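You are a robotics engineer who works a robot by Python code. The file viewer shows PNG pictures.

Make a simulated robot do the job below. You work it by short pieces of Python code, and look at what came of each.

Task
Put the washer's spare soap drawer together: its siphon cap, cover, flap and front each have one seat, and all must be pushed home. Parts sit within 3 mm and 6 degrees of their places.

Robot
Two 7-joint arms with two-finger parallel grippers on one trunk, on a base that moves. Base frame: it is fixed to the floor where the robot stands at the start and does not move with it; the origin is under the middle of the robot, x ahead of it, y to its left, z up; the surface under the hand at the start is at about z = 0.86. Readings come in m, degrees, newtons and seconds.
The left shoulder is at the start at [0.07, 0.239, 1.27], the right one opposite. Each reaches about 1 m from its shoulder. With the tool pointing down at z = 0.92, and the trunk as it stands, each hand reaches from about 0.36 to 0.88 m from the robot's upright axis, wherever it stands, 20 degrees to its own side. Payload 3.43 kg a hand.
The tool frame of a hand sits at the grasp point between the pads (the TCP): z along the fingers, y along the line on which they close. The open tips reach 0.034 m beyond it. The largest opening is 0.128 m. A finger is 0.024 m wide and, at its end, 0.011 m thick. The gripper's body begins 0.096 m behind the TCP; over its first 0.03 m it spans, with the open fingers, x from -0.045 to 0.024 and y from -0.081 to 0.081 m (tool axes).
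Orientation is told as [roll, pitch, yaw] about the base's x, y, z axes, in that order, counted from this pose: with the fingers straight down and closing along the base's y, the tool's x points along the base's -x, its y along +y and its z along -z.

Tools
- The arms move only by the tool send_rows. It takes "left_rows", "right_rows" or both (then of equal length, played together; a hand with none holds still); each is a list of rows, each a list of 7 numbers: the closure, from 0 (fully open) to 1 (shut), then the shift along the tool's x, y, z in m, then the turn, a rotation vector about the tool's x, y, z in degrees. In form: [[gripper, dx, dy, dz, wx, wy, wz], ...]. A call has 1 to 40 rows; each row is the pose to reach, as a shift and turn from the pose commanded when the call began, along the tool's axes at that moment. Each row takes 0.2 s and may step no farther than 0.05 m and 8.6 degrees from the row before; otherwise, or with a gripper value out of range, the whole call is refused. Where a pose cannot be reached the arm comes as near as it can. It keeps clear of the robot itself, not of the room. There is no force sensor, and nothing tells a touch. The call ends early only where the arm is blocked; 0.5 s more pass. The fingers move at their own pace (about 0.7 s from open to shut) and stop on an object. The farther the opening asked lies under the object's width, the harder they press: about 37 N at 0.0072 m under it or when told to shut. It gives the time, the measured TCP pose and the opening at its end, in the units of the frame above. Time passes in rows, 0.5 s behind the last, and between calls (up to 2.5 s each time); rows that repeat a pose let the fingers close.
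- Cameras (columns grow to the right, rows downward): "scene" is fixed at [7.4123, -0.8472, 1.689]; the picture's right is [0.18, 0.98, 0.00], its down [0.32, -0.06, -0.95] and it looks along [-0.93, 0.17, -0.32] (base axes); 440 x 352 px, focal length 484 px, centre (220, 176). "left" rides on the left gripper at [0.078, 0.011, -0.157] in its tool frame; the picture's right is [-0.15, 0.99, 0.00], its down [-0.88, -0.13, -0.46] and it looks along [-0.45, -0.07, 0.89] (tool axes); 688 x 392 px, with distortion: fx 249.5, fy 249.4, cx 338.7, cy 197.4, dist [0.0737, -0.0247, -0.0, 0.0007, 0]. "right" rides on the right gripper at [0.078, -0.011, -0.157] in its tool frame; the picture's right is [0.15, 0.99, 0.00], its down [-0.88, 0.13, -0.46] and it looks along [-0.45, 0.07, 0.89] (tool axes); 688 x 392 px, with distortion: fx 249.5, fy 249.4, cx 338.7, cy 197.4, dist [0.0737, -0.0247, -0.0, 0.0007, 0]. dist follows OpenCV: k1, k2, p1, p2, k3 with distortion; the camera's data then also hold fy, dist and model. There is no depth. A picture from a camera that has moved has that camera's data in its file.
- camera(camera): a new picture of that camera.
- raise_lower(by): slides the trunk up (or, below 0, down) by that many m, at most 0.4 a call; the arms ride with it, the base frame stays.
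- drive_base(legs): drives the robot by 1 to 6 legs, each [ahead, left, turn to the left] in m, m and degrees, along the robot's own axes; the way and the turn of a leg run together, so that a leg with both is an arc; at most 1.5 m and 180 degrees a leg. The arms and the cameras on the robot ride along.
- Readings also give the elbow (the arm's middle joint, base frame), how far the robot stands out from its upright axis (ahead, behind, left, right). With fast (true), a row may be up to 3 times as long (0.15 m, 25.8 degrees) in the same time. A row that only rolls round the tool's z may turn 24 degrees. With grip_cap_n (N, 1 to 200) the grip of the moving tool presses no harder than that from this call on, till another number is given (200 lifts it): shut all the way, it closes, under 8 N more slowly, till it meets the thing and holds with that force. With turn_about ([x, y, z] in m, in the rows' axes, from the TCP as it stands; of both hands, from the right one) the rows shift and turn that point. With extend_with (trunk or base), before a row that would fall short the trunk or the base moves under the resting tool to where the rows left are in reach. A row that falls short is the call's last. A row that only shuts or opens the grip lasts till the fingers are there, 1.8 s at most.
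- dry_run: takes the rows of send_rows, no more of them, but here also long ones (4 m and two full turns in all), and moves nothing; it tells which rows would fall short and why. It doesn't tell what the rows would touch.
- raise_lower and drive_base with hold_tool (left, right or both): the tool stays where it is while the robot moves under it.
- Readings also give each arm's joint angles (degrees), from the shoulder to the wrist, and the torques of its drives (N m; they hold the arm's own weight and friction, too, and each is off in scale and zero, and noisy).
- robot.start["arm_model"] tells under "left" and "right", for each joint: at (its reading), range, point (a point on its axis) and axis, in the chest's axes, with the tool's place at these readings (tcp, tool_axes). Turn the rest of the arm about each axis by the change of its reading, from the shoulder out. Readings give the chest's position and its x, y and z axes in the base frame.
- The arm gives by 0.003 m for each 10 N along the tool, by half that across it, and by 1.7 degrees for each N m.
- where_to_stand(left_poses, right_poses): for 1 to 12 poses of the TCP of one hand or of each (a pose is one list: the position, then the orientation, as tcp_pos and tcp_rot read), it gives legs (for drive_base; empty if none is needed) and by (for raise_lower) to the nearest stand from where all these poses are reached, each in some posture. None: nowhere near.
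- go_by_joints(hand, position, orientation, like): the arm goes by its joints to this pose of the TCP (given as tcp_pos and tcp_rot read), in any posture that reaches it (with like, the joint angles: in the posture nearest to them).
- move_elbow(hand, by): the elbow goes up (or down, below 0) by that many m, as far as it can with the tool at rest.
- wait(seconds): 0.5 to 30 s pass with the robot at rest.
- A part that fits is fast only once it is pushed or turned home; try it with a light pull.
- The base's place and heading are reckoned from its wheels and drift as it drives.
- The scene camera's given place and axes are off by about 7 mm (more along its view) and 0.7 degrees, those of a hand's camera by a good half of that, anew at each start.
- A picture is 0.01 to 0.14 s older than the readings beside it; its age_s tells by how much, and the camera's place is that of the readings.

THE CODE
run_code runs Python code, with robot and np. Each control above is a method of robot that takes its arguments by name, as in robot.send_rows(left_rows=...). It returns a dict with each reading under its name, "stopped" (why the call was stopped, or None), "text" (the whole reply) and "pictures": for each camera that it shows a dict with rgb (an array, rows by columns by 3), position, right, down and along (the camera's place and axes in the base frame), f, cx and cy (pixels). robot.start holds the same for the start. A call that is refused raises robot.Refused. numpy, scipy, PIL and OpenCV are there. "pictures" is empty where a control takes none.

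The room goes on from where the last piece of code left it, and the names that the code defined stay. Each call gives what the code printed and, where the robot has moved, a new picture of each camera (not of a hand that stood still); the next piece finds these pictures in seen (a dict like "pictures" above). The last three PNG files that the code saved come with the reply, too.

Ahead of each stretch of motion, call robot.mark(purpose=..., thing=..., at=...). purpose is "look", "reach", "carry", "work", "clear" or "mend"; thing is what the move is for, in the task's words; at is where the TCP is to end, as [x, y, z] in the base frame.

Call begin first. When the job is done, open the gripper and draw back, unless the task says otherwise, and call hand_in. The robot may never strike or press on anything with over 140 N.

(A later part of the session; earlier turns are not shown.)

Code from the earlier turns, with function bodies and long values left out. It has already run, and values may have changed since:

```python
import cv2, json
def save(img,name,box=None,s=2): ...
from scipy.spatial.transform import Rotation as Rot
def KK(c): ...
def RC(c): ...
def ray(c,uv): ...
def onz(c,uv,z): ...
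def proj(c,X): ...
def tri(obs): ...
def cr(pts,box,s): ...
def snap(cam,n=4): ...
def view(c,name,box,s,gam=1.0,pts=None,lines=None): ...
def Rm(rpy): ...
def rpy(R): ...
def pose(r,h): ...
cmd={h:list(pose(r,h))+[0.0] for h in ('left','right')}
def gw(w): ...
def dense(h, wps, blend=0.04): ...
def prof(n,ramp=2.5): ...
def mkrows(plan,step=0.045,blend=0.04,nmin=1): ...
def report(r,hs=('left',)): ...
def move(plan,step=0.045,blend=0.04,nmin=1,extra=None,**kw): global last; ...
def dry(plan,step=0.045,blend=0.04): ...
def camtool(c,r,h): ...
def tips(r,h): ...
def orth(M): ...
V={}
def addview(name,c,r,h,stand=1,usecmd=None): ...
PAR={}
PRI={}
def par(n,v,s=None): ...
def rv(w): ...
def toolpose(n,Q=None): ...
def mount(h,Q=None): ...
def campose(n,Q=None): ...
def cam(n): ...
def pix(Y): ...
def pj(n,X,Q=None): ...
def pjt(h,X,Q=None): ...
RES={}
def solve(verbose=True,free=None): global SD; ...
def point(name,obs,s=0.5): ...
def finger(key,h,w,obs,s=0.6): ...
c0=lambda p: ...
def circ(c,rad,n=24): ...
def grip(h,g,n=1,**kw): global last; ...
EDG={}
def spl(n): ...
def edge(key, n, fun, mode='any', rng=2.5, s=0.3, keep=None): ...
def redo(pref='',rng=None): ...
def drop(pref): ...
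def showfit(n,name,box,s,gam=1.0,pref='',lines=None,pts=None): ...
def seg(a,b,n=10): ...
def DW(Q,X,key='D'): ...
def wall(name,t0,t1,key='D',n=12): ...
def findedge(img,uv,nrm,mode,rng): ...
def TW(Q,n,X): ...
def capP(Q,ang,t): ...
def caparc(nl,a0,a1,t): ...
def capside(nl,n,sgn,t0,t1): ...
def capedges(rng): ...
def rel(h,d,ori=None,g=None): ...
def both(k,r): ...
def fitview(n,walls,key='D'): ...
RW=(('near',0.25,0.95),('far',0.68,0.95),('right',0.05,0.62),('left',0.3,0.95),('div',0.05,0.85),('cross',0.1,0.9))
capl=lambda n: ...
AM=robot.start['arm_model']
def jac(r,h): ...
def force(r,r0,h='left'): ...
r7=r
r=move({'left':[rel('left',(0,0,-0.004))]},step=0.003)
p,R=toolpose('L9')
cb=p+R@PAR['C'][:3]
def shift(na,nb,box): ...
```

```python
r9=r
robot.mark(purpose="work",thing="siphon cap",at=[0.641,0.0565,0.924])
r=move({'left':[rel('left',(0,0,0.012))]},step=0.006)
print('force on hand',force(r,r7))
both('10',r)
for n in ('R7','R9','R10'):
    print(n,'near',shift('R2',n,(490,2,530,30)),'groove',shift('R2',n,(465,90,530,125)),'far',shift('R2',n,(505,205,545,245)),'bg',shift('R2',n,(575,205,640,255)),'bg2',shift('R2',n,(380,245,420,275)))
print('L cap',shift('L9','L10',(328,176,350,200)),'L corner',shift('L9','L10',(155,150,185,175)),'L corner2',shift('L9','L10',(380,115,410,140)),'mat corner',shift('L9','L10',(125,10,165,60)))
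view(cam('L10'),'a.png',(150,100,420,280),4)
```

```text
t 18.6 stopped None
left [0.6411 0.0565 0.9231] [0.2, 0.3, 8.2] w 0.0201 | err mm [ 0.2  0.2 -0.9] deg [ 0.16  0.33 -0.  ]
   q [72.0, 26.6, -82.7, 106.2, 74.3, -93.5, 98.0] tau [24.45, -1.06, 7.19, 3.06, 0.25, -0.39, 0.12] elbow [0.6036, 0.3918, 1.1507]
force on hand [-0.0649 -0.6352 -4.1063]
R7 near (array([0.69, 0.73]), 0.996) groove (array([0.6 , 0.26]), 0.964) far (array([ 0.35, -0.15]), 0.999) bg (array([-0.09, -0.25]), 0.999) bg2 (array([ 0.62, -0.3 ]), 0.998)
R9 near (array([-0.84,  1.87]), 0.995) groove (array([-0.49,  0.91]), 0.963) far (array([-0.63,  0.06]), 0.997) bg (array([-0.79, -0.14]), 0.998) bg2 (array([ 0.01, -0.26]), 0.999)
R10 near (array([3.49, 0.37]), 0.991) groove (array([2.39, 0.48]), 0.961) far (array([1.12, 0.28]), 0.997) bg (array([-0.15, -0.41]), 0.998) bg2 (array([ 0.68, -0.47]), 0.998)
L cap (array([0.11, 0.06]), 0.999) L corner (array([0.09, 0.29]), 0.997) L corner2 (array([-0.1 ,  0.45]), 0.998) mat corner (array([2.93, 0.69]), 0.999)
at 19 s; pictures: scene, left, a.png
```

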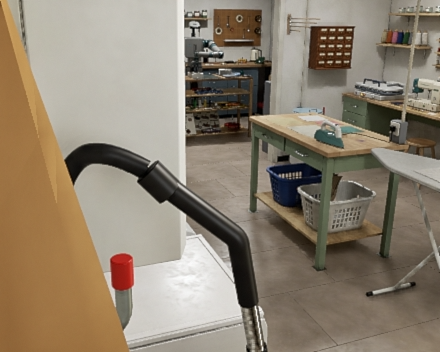

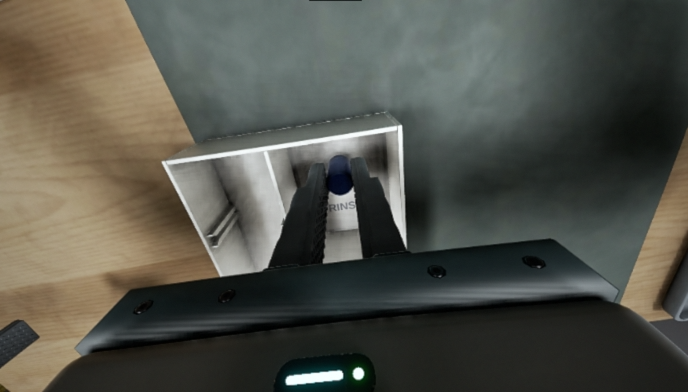

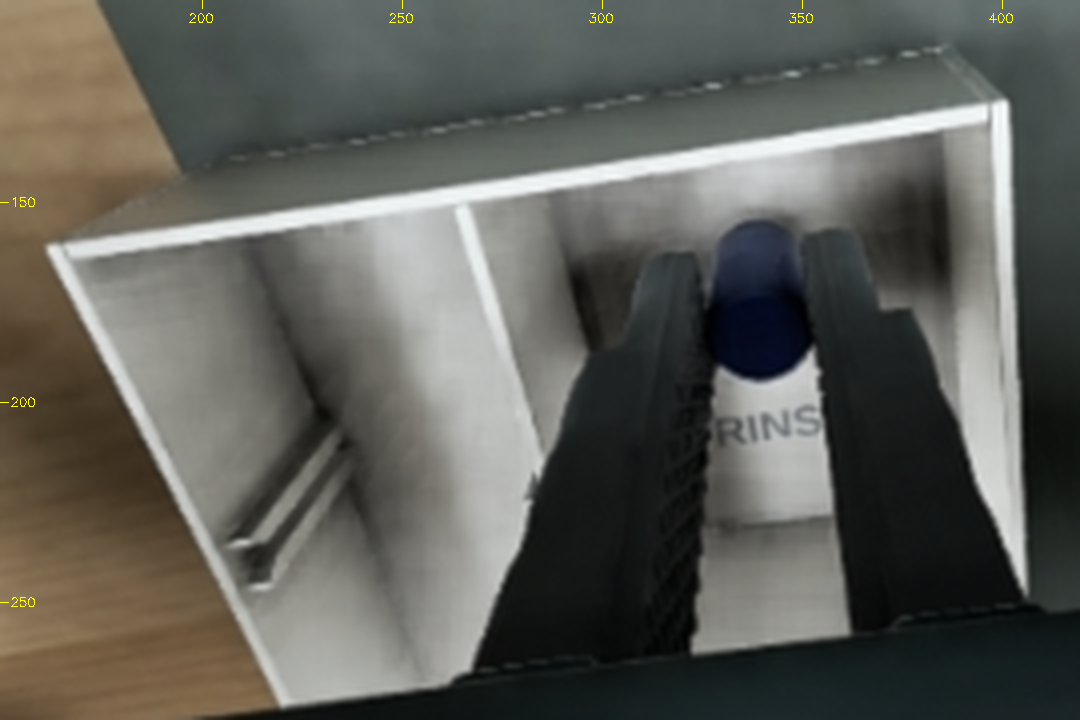

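```python
# keep only unloaded views of the drawer in the fit
for n in ('R7','R8','R9','L7','L8','L9'):
    for k in [k for k in RES if k.endswith('@'+n)]: RES.pop(k);EDG.pop(k)
for n in ('R7','R8','R9','L7','L8','L9','L10','R10'): PRI.pop('v_'+n,None)
FROZEN=set('v_'+n for n in ('R7','R8','R9','L7','L8','L9','L10','R10','L4'))
_solve=solve
def solve(verbose=True,free=None): return _solve(verbose,free or [k for k in PAR if k not in FROZEN])
par('K',[0.594,0.661,0.874,np.radians(-4.3),0,0]);PRI['K']=(PAR['K'].copy(),np.array([1,1,1,1,0.002,0.002]))
par('Kd',[0.0565,0.046, -0.030,0,0.015, 0.030,0,0.015, 0,0,0.006,0.0275,0.015])
def kedge(i,t0=0.06,t1=0.94,W=None):
    def f(Q):
        a,b=Q['Kd'][:2];C=np.array([(-a,-b,0),(-a,b,0),(a,b,0),(a,-b,0),(-a,-b,0)])
        X=seg(C[i]+t0*(C[i+1]-C[i]),C[i]+t1*(C[i+1]-C[i]),12)
        return DW(Q,X,'K') if W is None else W(Q,X)
    return f
def khole(j,a0=0,a1=345,W=None):
    def f(Q):
        x,y,rad=Q['Kd'][2+3*j:5+3*j];t=np.radians(np.linspace(a0,a1,20));X=np.c_[x+rad*np.cos(t),y+rad*np.sin(t),0*t]
        return DW(Q,X,'K') if W is None else W(Q,X)
    return f
def krib(i,W=None):
    def f(Q):
        x,y,a,b,h=Q['Kd'][8:];C=np.array([(x-a,y-b,h),(x-a,y+b,h),(x+a,y+b,h),(x+a,y-b,h),(x-a,y-b,h)])
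        X=seg(C[i]+0.15*(C[i+1]-C[i]),C[i]+0.85*(C[i+1]-C[i]),8)
        return DW(Q,X,'K') if W is None else W(Q,X)
    return f
for k in ('cv1','cv2','cv3','cvh','rib1','rib2'): RES.pop(k);PAR.pop(k)
for rng in (4,2):
    for n in ('L2','L3'):
        for i in range(4): edge('Ke%d'%i,n,kedge(i),'+' if False else 'any',rng)
        for j in range(2): edge('Kh%d'%j,n,khole(j),'any',rng)
        for i in (0,1,2,3): edge('Kr%d'%i,n,krib(i),'any',min(rng,2))
    edge('Ke0','L1',kedge(0),'any',rng);edge('Ke1','L1',kedge(1),'any',rng);edge('Ke3','L1',kedge(3,0.65,0.95),'any',rng);edge('Kh0','L1',khole(0),'any',rng)
    for i in (0,1): edge('Kr%d'%i,'L1',krib(i),'any',min(rng,2))
    solve(False,['K','Kd'])
solve()
print(PAR['K'],np.degrees(PAR['K'][3]),PAR['Kd'],SD['K'],SD['Kd'])
showfit('L3','a.png',(400,10,600,200),5,pref='K');showfit('L2','b.png',(385,30,535,180),6,pref='K')
```

```text
{'fL2': 0.8, 'fL0': 0.77, 'fR0': 1.02, 'cap': 0.46, 'fl1': 0.16, 'wood1': 0.41, 'fr1': 0.2, 'fr2': 0.07, 'hk1': 0.2, 'hk2': 0.41, 'pipe': 0.55, 'Dnear@R0': 0.19, 'Dfar@R0': 0.91, 'Dright@R0': 0.13, 'Dleft@R0': 2.21, 'Ddiv@R0': 1.58, 'Dnear@R1': 0.16, 'Dfar@R1': 0.15, 'Dright@R1': 0.58, 'Dleft@R1': 0.72, 'Ddiv@R1': 0.15, 'Dnear@R2': 0.16, 'Dfar@R2': 0.13, 'Dright@R2': 0.1, 'Dleft@R2': 0.13, 'Ddiv@R2': 0.2, 'Dcross@R2': 0.12, 'Dnear@L5': 0.25, 'Dright@L5': 0.19, 'Dleft@L5': 1.08, 'Ddiv@L5': 0.31, 'Dcross@L5': 0.15, 'Dcross@R0': 0.16, 'Dcross@R1': 0.14, 'Dnear@R5': 0.18, 'Dfar@R5': 0.27, 'Dright@R5': 0.35, 'Dleft@R5': 0.41, 'Ddiv@R5': 0.35, 'Dcross@R5': 0.14, 'Cb1@L5': 0.38, 'Cb2@L5': 1.38, 'Ct@L5': 0.26, 'Cs1@L5': 0.36, 'Cb@R5': 0.25, 'Cs1@R5': 0.34, 'Cs2@R5': 1.55, 'Dnear@R6': 0.21, 'Dfar@R6': 0.5, 'Dright@R6': 0.59, 'Dleft@R6': 0.24, 'Ddiv@R6': 0.32, 'Dcross@R6': 0.19, 'Dnear@L6': 0.33, 'Dright@L6':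 0.13, 'Dleft@L6': 1.03, 'Ddiv@L6': 0.14, 'Dcross@L6': 0.99, 'Cb@R6': 1.34, 'Cs1@R6': 1.12, 'Cs2@R6': 0.9, 'Ke0@L2': 0.27, 'Ke1@L2': 0.14, 'Ke2@L2': 0.29, 'Ke3@L2': 0.19, 'Kh0@L2': 0.12, 'Kh1@L2': 0.18, 'Kr0@L2': 0.35, 'Kr1@L2': 0.25, 'Kr2@L2': 0.54, 'Kr3@L2': 0.42, 'Ke0@L3': 0.22, 'Ke1@L3': 0.15, 'Ke2@L3': 0.24, 'Ke3@L3': 0.21, 'Kh0@L3': 0.18, 'Kh1@L3': 0.16, 'Kr0@L3': 0.74, 'Kr1@L3': 0.34, 'Kr2@L3': 0.45, 'Kr3@L3': 0.62, 'Ke0@L1': 0.15, 'Ke1@L1': 0.14, 'Ke3@L1': 0.16, 'Kh0@L1': 0.24, 'Kr0@L1': 0.23, 'Kr1@L1': 0.23}
left [-1.9477 -0.297  -1.4922] [-0.0601 -0.185   0.241 ] sd [0.6305 0.5436 1.2199] [0.1356 0.1273 0.1051]
right [-1.9732 -0.6282  1.3786] [-0.4766  0.2515  0.1545] sd [0.7123 0.4791 1.2622] [0.0972 0.1156 0.0908]
[ 0.5946  0.66    0.8752 -0.0771  0.0002 -0.0003] -4.418015795065474 [ 0.0564  0.0461 -0.0301  0.0001  0.0149  0.0299  0.0001  0.0148 -0.0004
 -0.0004  0.0054  0.0274  0.0155] [0.0007 0.0007 0.0018 0.0026 0.0019 0.0019] [0.0003 0.0002 0.0002 0.0001 0.0001 0.0002 0.0002 0.0001 0.0002 0.0004
 0.0001 0.0002 0.0007]
at 19 s; pictures: a.png, b.png
```

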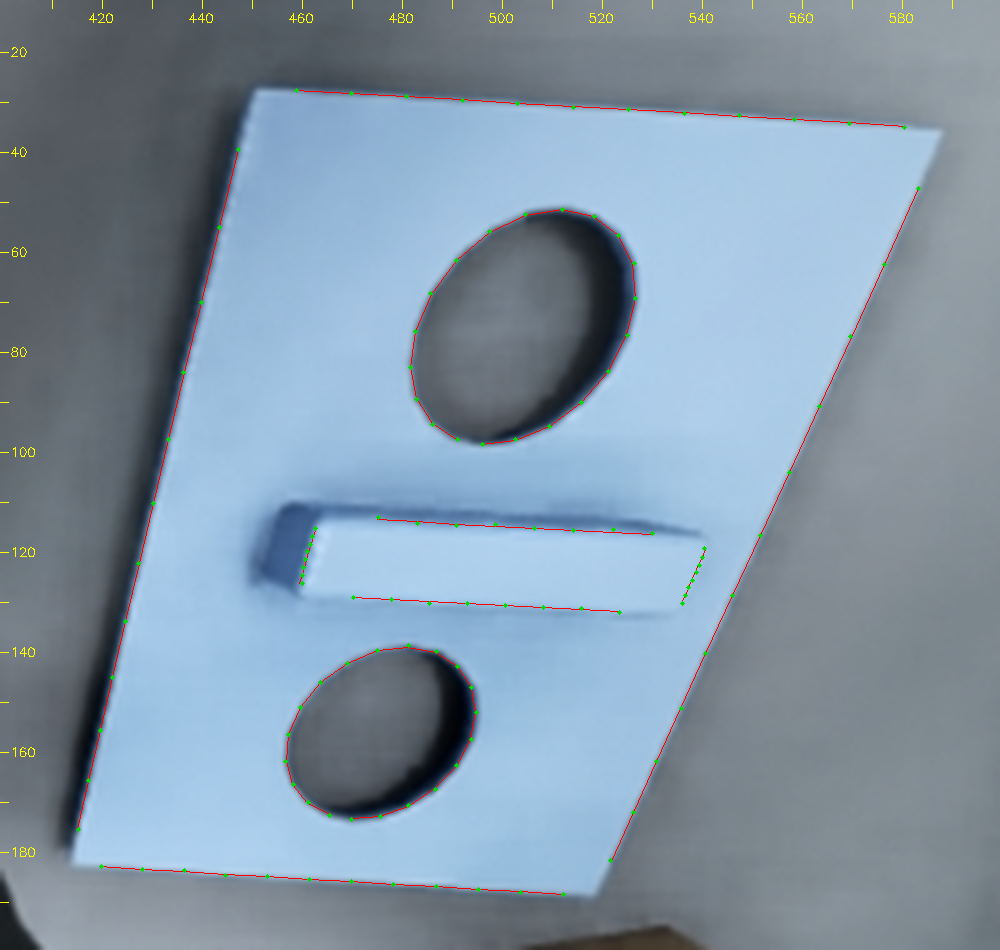

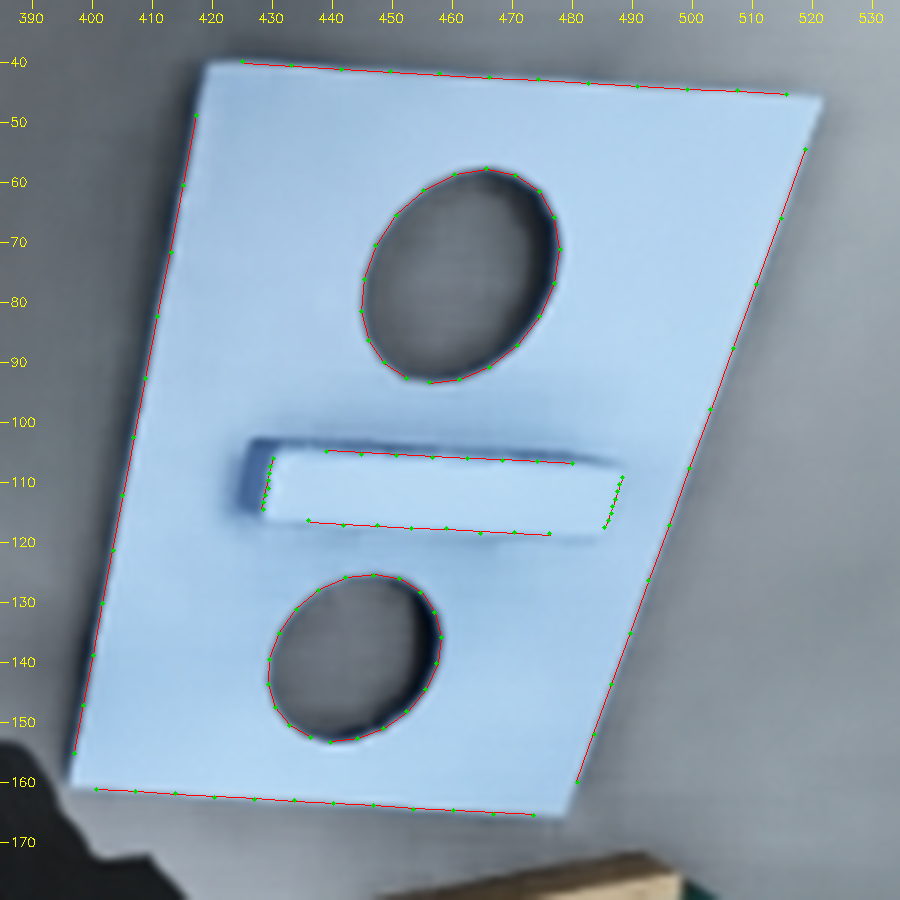

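```python
robot.mark(purpose="clear",thing="siphon cap",at=[0.641,0.0563,0.9203])
r=move({'left':[rel('left',(0,0,-0.004))]},step=0.004,extra=[gw(0.036)])
K=PAR['K'];yk=np.degrees(K[3])-90
plan={'left':[((0.641,0.0563,1.01),None,None),((0.62,0.36,1.03),(0,0,-45),None),((K[0],K[1],1.0),(0,0,yk),gw(0.04)),((K[0],K[1],0.93),None,None)]}
d=dry(plan)
if 'every row is in reach' in d['text']:
    robot.mark(purpose="reach",thing="cover",at=[K[0],K[1],0.93])
    r=move(plan)
    addview('L11',snap('left'),r,'left',usecmd=cmd['left']);addview('R11',snap('right'),r,'right',usecmd=cmd['right'])
    view(cam('L11'),'a.png',(220,70,470,270),4,lines=[kedge(i,0,1)(PAR) for i in range(4)]+[krib(i)(PAR) for i in range(4)])
    view(cam('R11'),'b.png',(400,0,660,260),4)
```

```text
t 19.5 stopped None
left [0.6405 0.0557 0.9206] [0.0, 0.3, 8.3] w 0.036 | err mm [-0.4 -0.6  0.6] deg [-0.04  0.3   0.1 ]
   q [71.7, 26.6, -82.9, 106.0, 73.9, -93.2, 97.9] tau [22.25, -1.45, 6.21, 2.48, 0.39, -0.39, -0.01] elbow [0.6001, 0.3939, 1.1476]
20 rows: every row is in reach
t 24.9 stopped None
left [0.5939 0.661  0.9316] [0.2, 0.0, -94.2] w 0.04 | err mm [-0.7  1.   1.6] deg [-0.02 -0.2   0.22]
   q [62.7, 95.9, -81.5, 102.9, 88.2, -70.9, -74.9] tau [7.14, 7.67, 6.6, 1.08, 0.17, -0.43, 0.08] elbow [0.2788, 0.7318, 1.2795]
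at 25 s; pictures: scene, left, a.png, b.png
```

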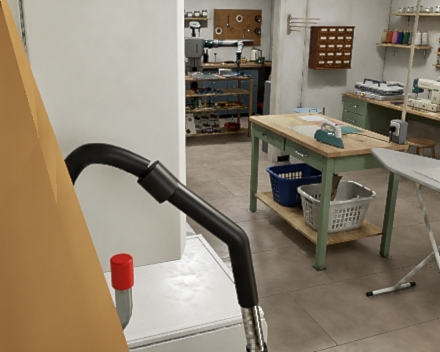

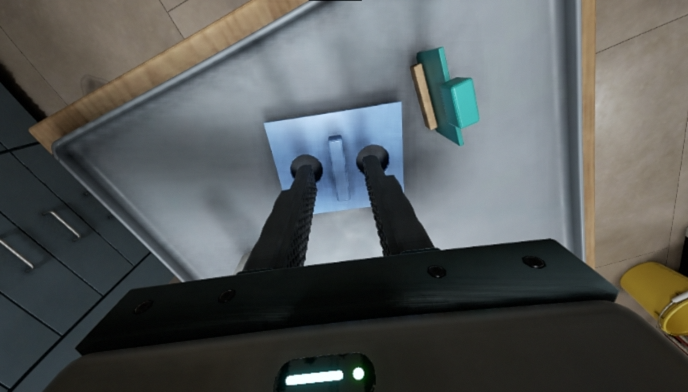

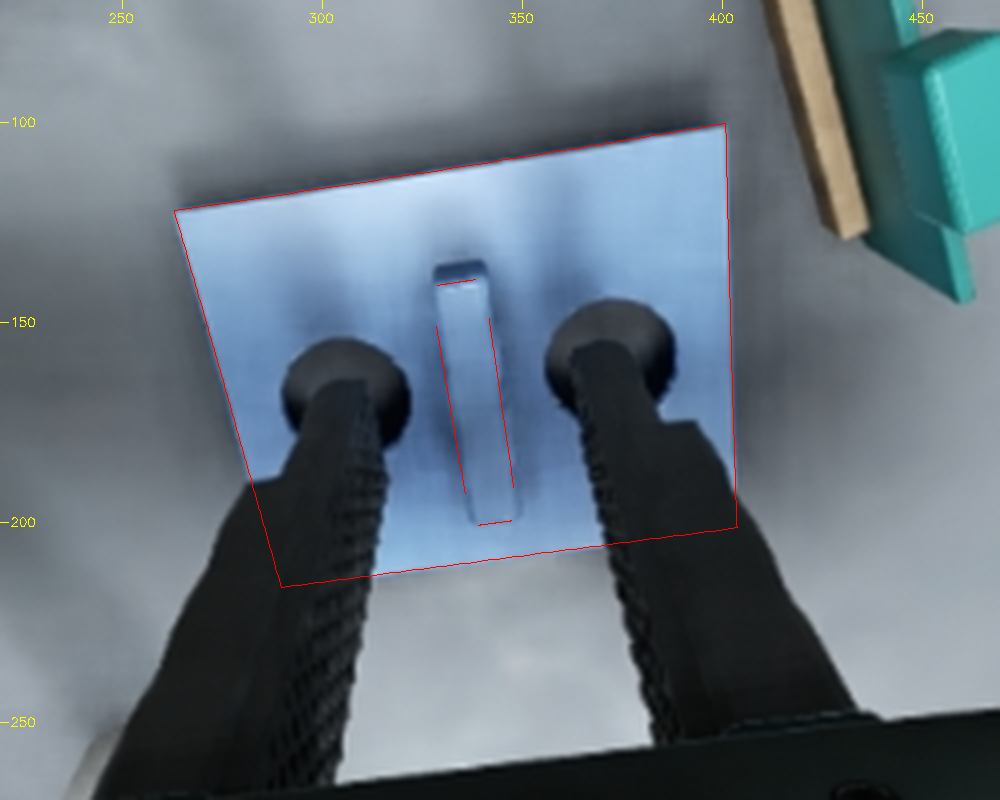

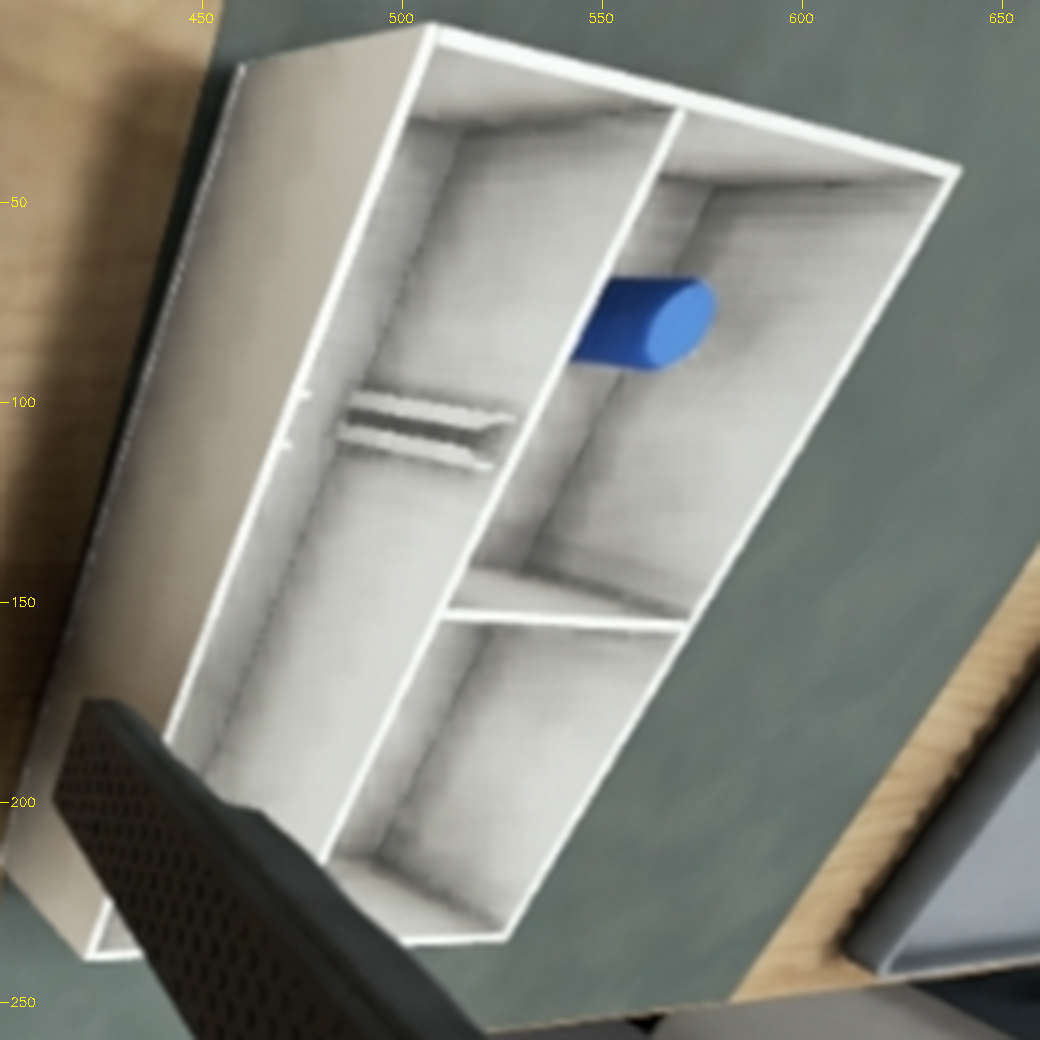

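```python
for rng in (2.5,1.5):
    edge('Ke1','L11',kedge(1),'any',rng);edge('Ke0','L11',kedge(0,0.4,0.95),'any',rng);edge('Ke2','L11',kedge(2,0.05,0.7),'any',rng);edge('Ke3','L11',kedge(3,0.33,0.72),'any',rng)
    edge('Kh0','L11',khole(0,-20,200),'any',rng);edge('Kh1','L11',khole(1,-20,200),'any',rng)
    solve(False)
K=PAR['K'];p,R=toolpose('L11');print(K,np.degrees(K[3]),PAR['Kd'],'tool',p,rpy(R));print(PAR['m_left'][:3]*1000,np.degrees(PAR['m_left'][3:]))
showfit('L11','a.png',(220,70,470,270),4,pref='K');view(cam('L11'),'b.png',(395,35,495,155),9)
d=np.r_[K[:2],K[2]+0.0015+0.034]-p;print(d)
robot.mark(purpose="reach",thing="cover",at=[K[0],K[1],K[2]+0.0355])
r=move({'left':[rel('left',d,(0,0,np.degrees(K[3])-90-0.1),gw(0.03))]},step=0.012)
r=grip('left',1.0)
addview('L12',snap('left'),r,'left',usecmd=cmd['left'])
view(cam('L12'),'c.png',(220,70,470,270),4,lines=[kedge(i,0,1)(PAR) for i in range(4)])
```

```text
[ 0.5946  0.6599  0.8754 -0.077   0.0012 -0.0002] -4.409549438970199 [ 0.0564  0.046  -0.0301  0.0001  0.0148  0.0299  0.0001  0.0148 -0.0004
 -0.0004  0.0054  0.0274  0.0155] tool [0.5944 0.6603 0.9304] [  0.1159  -0.0021 -94.2657]
[-1.8525 -0.2461 -1.5168] [-0.0449 -0.2047  0.2393]
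[ 0.0002 -0.0004 -0.0196]
t 25.9 stopped None
left [0.5943 0.6588 0.9107] [0.0, 0.0, -94.4] w 0.0301 | err mm [-0.5 -0.8  0.3] deg [0.   0.   0.11]
   q [61.2, 94.9, -82.8, 102.1, 87.7, -68.3, -75.0] tau [6.81, 8.6, 5.67, 0.86, 0.25, -0.2, 0.05] elbow [0.2836, 0.7313, 1.2758]
t 26.4 stopped None
left [0.5943 0.6587 0.9105] [0.0, 0.0, -94.4] w 0.0105 | err mm [-0.5 -0.9  0.1] deg [0.   0.   0.11]
   q [61.2, 94.9, -82.8, 102.0, 87.7, -68.3, -75.0] tau [7.11, 8.66, 5.93, 1.43, 0.27, -0.34, 0.09] elbow [0.2836, 0.7313, 1.2758]
at 26 s; pictures: scene, left, a.png, b.png, c.png
```

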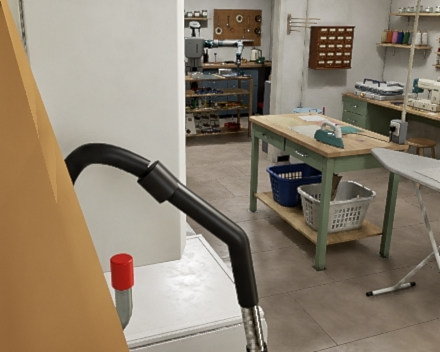

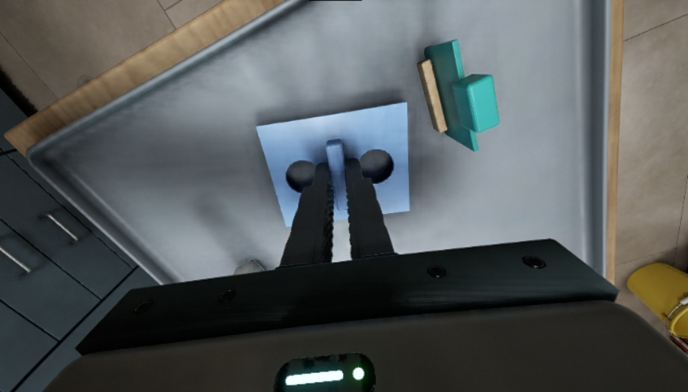

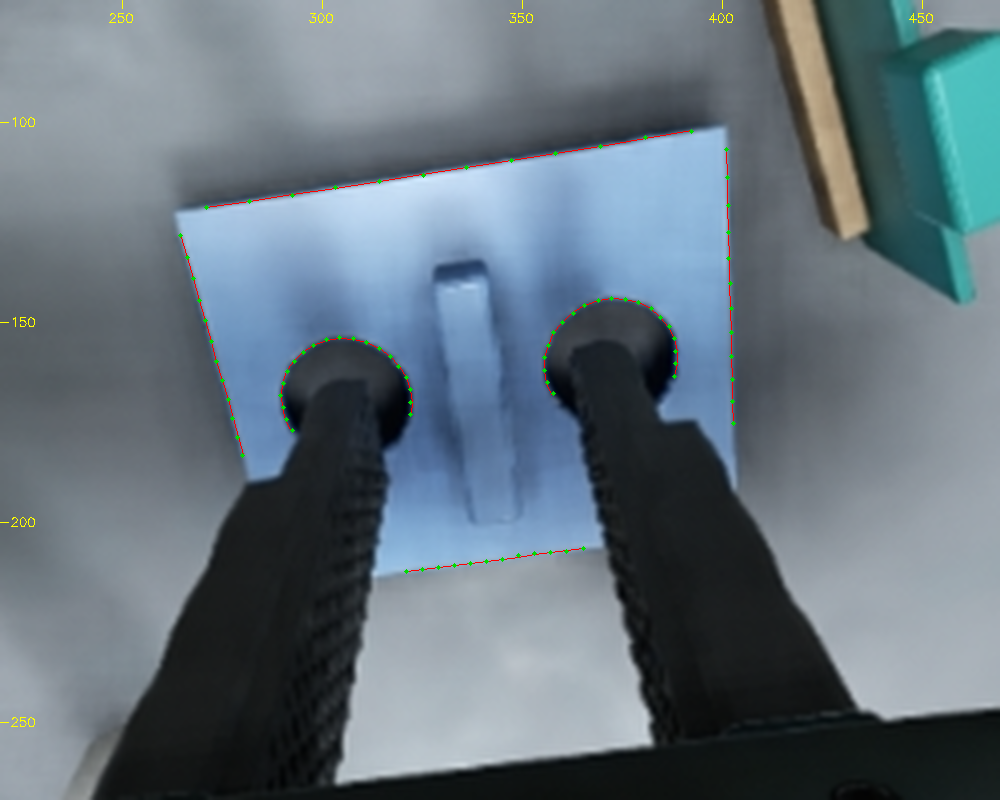

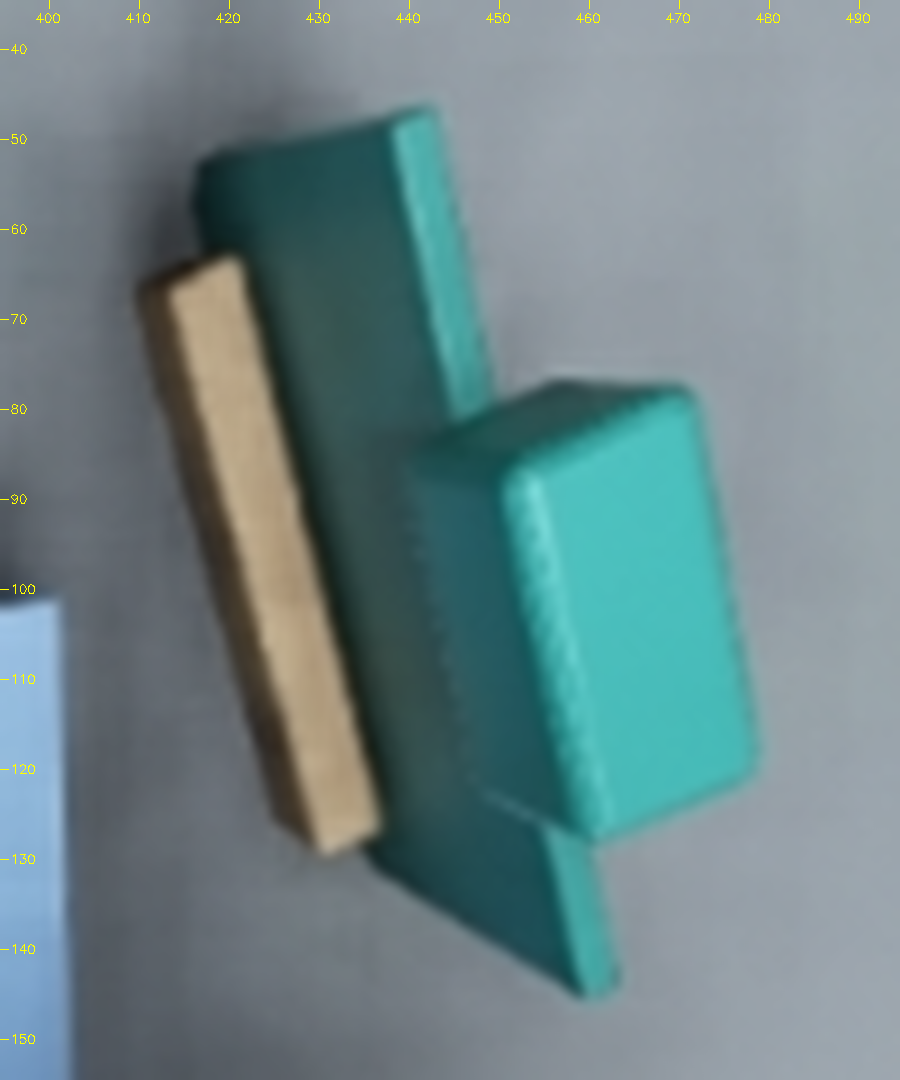

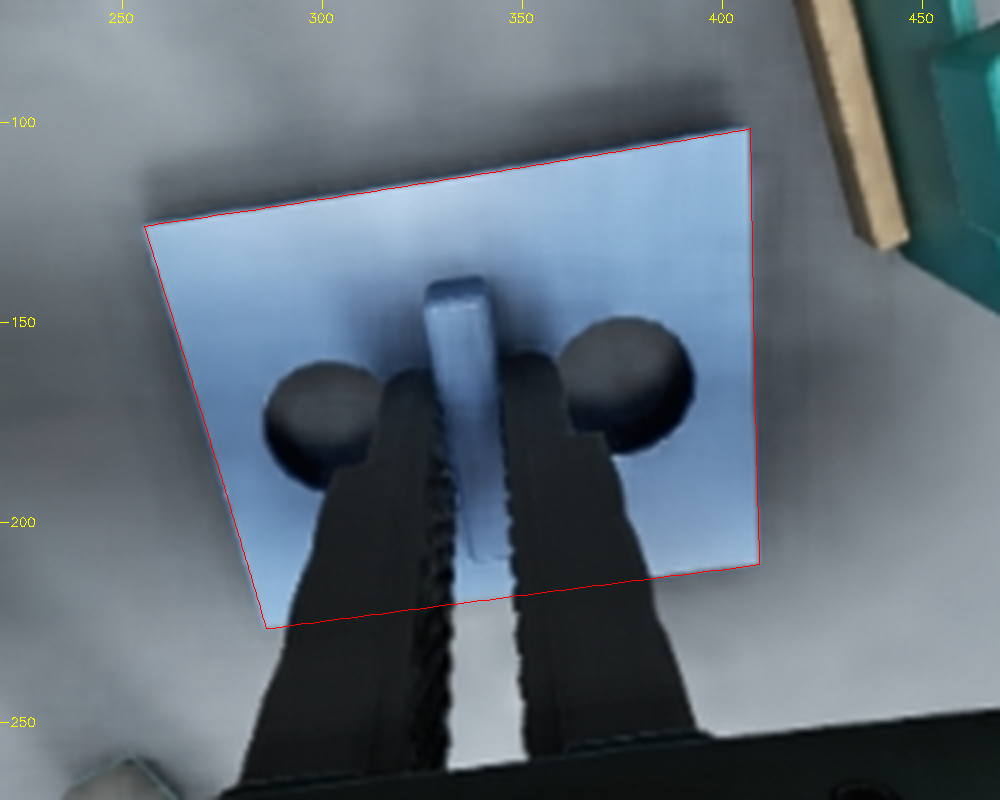

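```python
L_,W_,b1_,a1_=PAR['Dd'];S=DW(PAR,[(a1_/2,(b1_+W_)/2,0)])[0];yd=np.degrees(PAR['D'][3])-90;print(S,yd)
p0=cmd['left'][0]
plan={'left':[((p0[0],p0[1],1.02),None,None),((S[0],S[1]+0.04,1.015),(0,0,yd),None),((S[0],S[1],0.975),None,None)]}
d=dry(plan)
if 'every row is in reach' in d['text']:
    robot.mark(purpose="carry",thing="cover",at=[S[0],S[1],0.975])
    r=move(plan)
    both('13',r)
    dl=[wall(w,0,1)(PAR) for w in ('near','far','right','left','div','cross')]
    view(cam('L13'),'a.png',(220,70,520,290),4,lines=dl)
    view(cam('R13'),'b.png',(480,0,688,200),5,lines=dl)
```

```text
[0.6581 0.0591 0.9161] -81.68282122448483
19 rows: every row is in reach
t 31.3 stopped None
left [0.6571 0.0592 0.9764] [0.2, -0.1, -81.9] w 0.0105 | err mm [-1.   0.1  1.4] deg [-0.07 -0.21 -0.22]
   q [76.8, 27.1, -80.5, 105.6, 79.1, -96.2, 6.8] tau [23.85, -0.61, 6.72, 2.88, 0.24, -0.34, 0.0] elbow [0.6111, 0.3957, 1.1864]
at 31 s; pictures: scene, left, a.png, b.png
```

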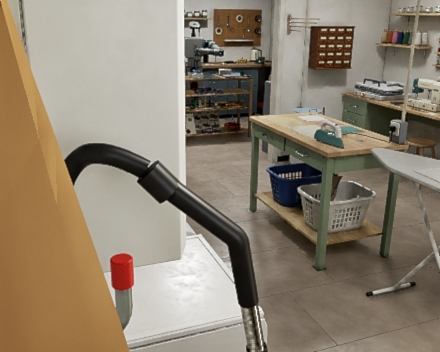

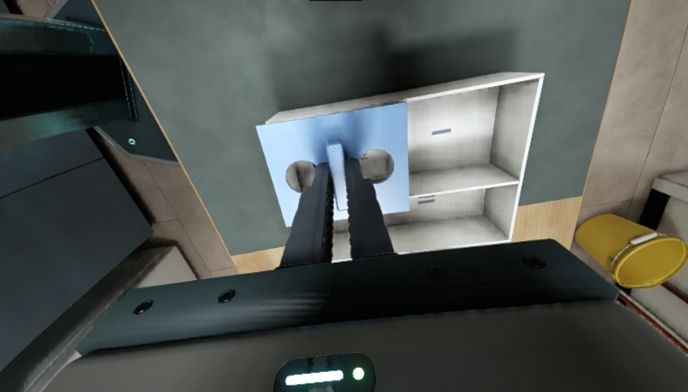

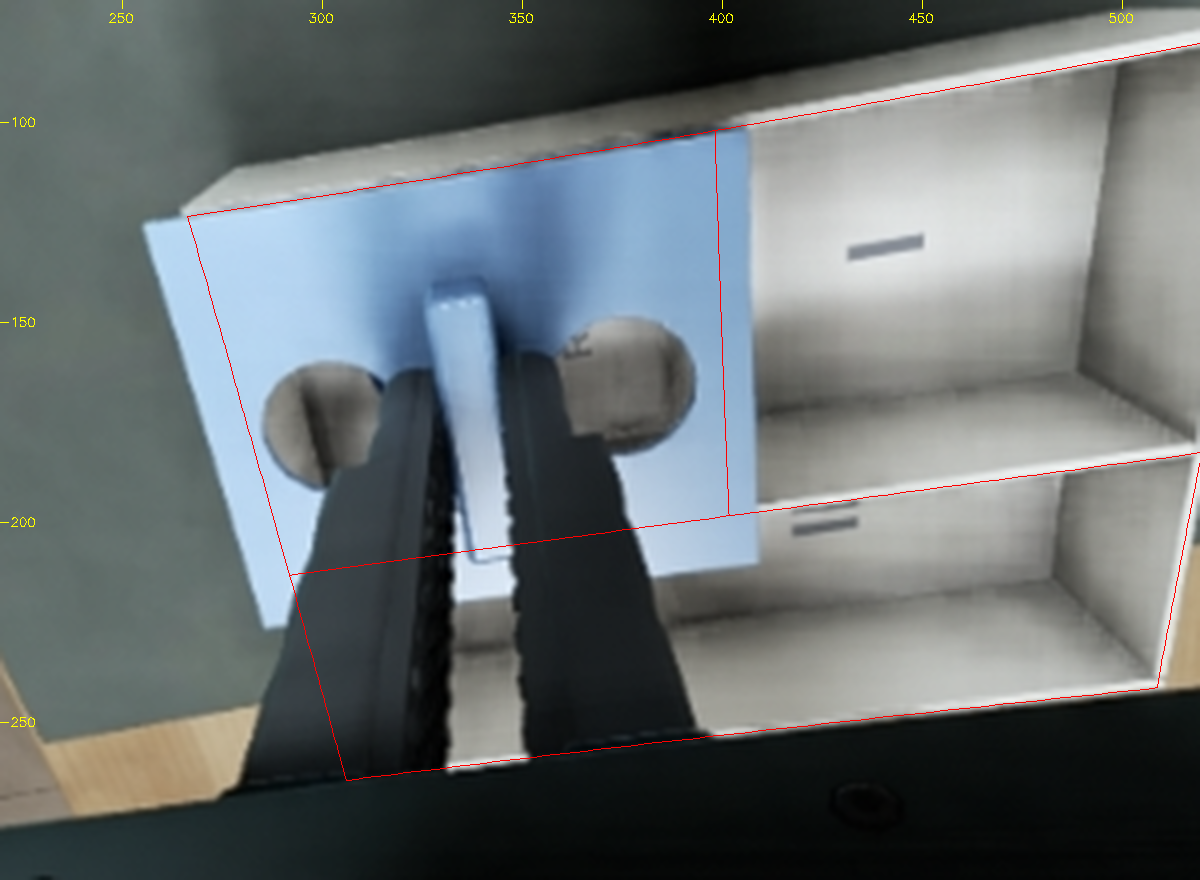

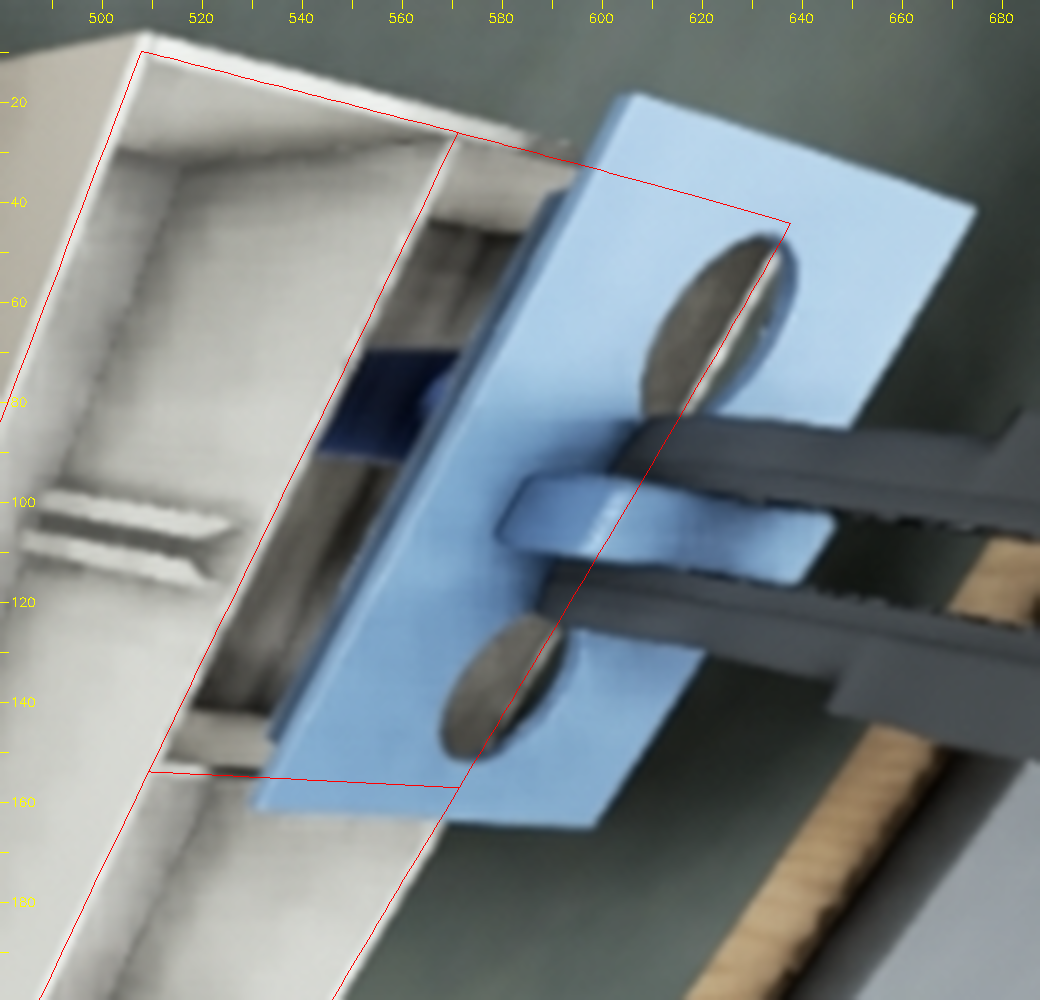

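```python
def newD(key,old):
    par(key,PAR[old]);PRI[key]=(PAR[old].copy(),np.array([1,1,1,1,0.002,0.002]))
    RES['z'+key]=lambda Q:np.r_[(Q[key][2]-Q['D'][2])/0.0001,(Q[key][4:]-Q['D'][4:])/0.0003]
newD('E','D')
def fitw(n,walls,key,rng):
    for w,t0,t1 in walls: edge(key+w,n,wall(w,t0,t1,key),'ridge',rng)
RWall=(('near',0.05,0.95),('far',0.68,0.95),('right',0.05,0.62),('left',0.05,0.95),('div',0.05,0.85),('cross',0.1,0.9))
# held part: pose in the left tool frame (position, rotation vector from a nominal turn)
NOM={}
def held(key,n,Xw,Rw):
    p,R=toolpose(n);NOM[key]=R.T@Rw;par(key,np.r_[R.T@(Xw-p),0,0,0],[0.005]*3+[0.03]*3)
def HP(Q,key,n):
    p,R=toolpose(n,Q);return p+R@Q[key][:3],R@rv(Q[key][3:])@NOM[key]
def HW(key,n):
    def W(Q,X):
        p,R=HP(Q,key,n);return np.array(X,float).reshape(-1,3)@R.T+p
    return W
held('KH','L12',PAR['K'][:3],rv([0,0,PAR['K'][3]]))
def coverL(n,rng):
    W=HW('KH',n)
    edge('KHe1',n,kedge(1,W=W),'any',rng);edge('KHe0',n,kedge(0,W=W),'any',rng);edge('KHe2',n,kedge(2,W=W),'any',rng);edge('KHe3',n,kedge(3,0.03,0.2,W=W),'any',rng)
    edge('KHh0',n,khole(0,50,260,W=W),'any',rng);edge('KHh1',n,khole(1,-80,130,W=W),'any',rng)
def coverR(n,nl,rng):
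    W=HW('KH',nl)
    edge('KHe0',n,kedge(0,0.1,0.95,W=W),'any',rng);edge('KHe1a',n,kedge(1,0.03,0.3,W=W),'any',rng);edge('KHe1b',n,kedge(1,0.72,0.97,W=W),'any',rng);edge('KHe2',n,kedge(2,0.05,0.9,W=W),'any',rng)
for rng in (3,1.5):
    fitw('R11',RWall,'E',rng)
    fitw('R13',(('near',0.05,0.5),('far',0.68,0.95),('right',0.05,0.62),('left',0.58,0.95),('div',0.05,0.85)),'E',rng)
    fitw('L13',(('far',0.05,0.95),('left',0.6,0.95),('div',0.62,0.95),('right',0.7,0.95)),'E',rng)
    coverL('L12',rng);coverL('L13',rng);coverR('R13','L13',rng)
    solve(False)
def drel(key,n,dk):
    p,R=HP(PAR,key,n);d=PAR[dk];Rd=rv([d[4],d[5],0])@rv([0,0,d[3]])
    return Rd.T@(p-d[:3]),np.degrees(Rot.from_matrix(Rd.T@R).as_rotvec()),Rd
print(PAR['E'],PAR['D'],PAR['Dd'],PAR['KH'],{k:round(float(np.sqrt(np.mean(np.ravel(f(PAR))**2))),2) for k,f in RES.items() if k.endswith('13')})
L_,W_,b1_,a1_=PAR['Dd'];x,a,Rd=drel('KH','L13','E');print('cover in drawer',x,a,'target',a1_/2,(b1_+W_)/2)
showfit('L13','a.png',(230,60,560,270),3.6);showfit('R13','b.png',(480,0,688,200),5)
```

```text
[ 0.62   -0.0605  0.9153  0.1469 -0.0005 -0.0001] [ 0.6202 -0.0602  0.9153  0.145  -0.0005 -0.0001] [0.2172 0.1571 0.0681 0.1101] [0.001  0.     0.0357 0.0026 0.0035 0.0006] {'Enear@R13': 0.27, 'Efar@R13': 0.18, 'Eright@R13': 0.69, 'Eleft@R13': 0.15, 'Ediv@R13': 0.39, 'Efar@L13': 0.11, 'Eleft@L13': 0.17, 'Ediv@L13': 0.22, 'Eright@L13': 0.26, 'KHe1@L13': 0.92, 'KHe0@L13': 0.23, 'KHe2@L13': 0.54, 'KHe3@L13': 0.21, 'KHh0@L13': 0.38, 'KHh1@L13': 0.48, 'KHe0@R13': 0.24, 'KHe1a@R13': 0.13, 'KHe1b@R13': 0.13, 'KHe2@R13': 0.53}
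cover in drawer [0.0545 0.114  0.0243] [ 0.184  -0.0071 -0.2356] target 0.0550594484433963 0.11262094384516139
at 31 s; pictures: a.png, b.png
```

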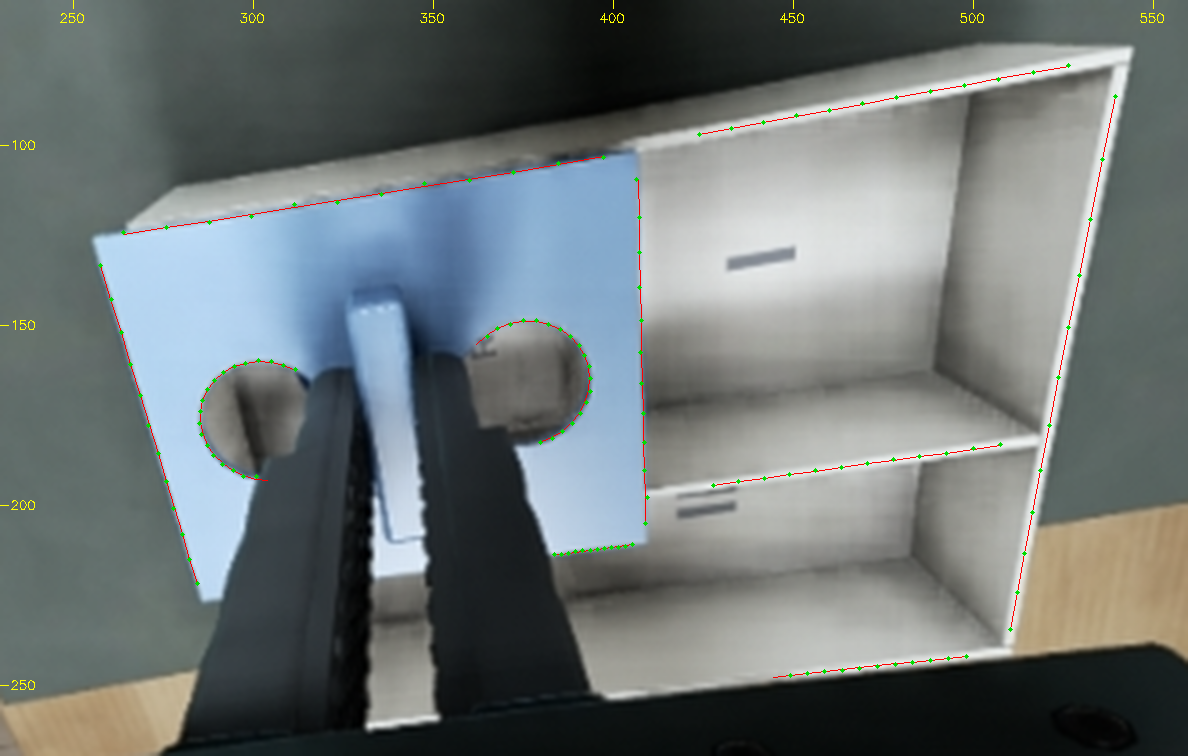

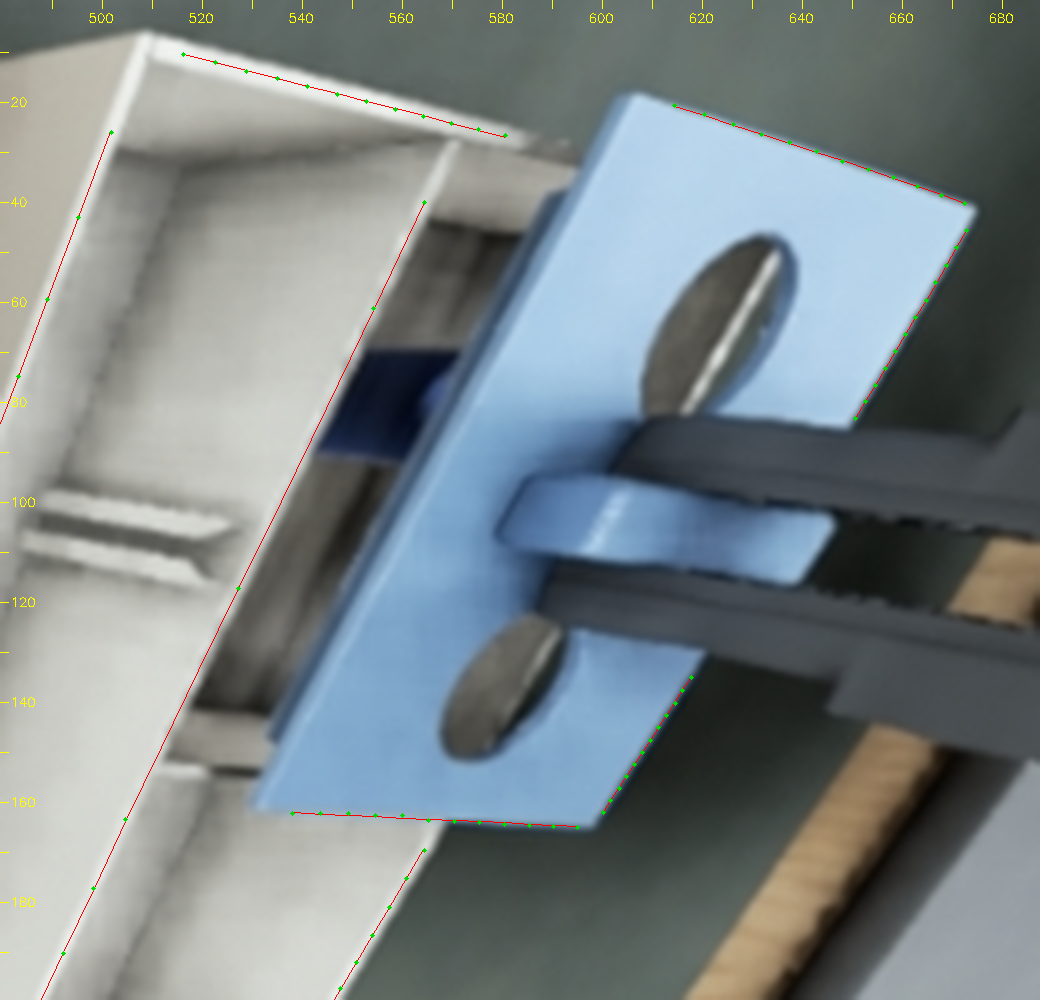

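```python
def corr(key,n,dk,target,ang=(0,0,0),gain=1.0):
    x,a,Rd=drel(key,n,dk);dR=rv(Rd@np.radians(np.array(ang)-a)*gain)
    pp,_=HP(PAR,key,n);pt,_=toolpose(n)
    d=Rd@(np.array(target)-x)-(dR@(pp-pt)-(pp-pt))
    return (cmd['left'][0]+d,dR@cmd['left'][1],None)
tg=[a1_/2,(b1_+W_)/2,0.0115]
w=corr('KH','L13','E',tg);print(w[0]-cmd['left'][0])
robot.mark(purpose="carry",thing="cover",at=list(w[0]))
r=move({'left':[w]},step=0.006);r14=r
both('14',r)
FROZEN|={'v_L0','v_R0','v_L1','v_R1','v_L2','v_R2','v_L3','v_L5','v_R5','v_L6','v_R6','C','cap','fl1','wood1','fr1','fr2','hk1','hk2','pipe','drift'}
for rng in (3,1.5):
    fitw('R14',(('near',0.05,0.45),('far',0.68,0.95),('right',0.05,0.62),('left',0.62,0.95),('div',0.58,0.85)),'E',rng)
    fitw('L14',(('far',0.05,0.85),('left',0.6,0.95),('div',0.62,0.95)),'E',rng)
    coverL('L14',rng);coverR('R14','L14',rng)
    solve(False,['v_L14','v_R14'])
x,a,Rd=drel('KH','L14','E');print('cover in drawer',x,a,'target',tg)
showfit('L14','a.png',(230,60,580,270),3.4);showfit('R14','b.png',(480,0,688,200),5)
```

```text
[ 0.0007 -0.0012 -0.0128]
t 32.7 stopped None
left [0.6577 0.0593 0.962 ] [0.1, -0.1, -81.4] w 0.0105 | err mm [-1.2  1.3 -0.2] deg [ 0.1  -0.09  0.05]
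   q [75.7, 27.0, -81.0, 105.1, 77.9, -95.5, 6.9] tau [23.38, -0.98, 6.69, 2.86, 0.27, -0.28, 0.01] elbow [0.6107, 0.3963, 1.1715]
cover in drawer [0.0547 0.1129 0.0118] [0.1646 0.0416 0.2191] target [np.float64(0.0550594484433963), np.float64(0.11262094384516139), 0.0115]
at 33 s; pictures: scene, left, a.png, b.png
```

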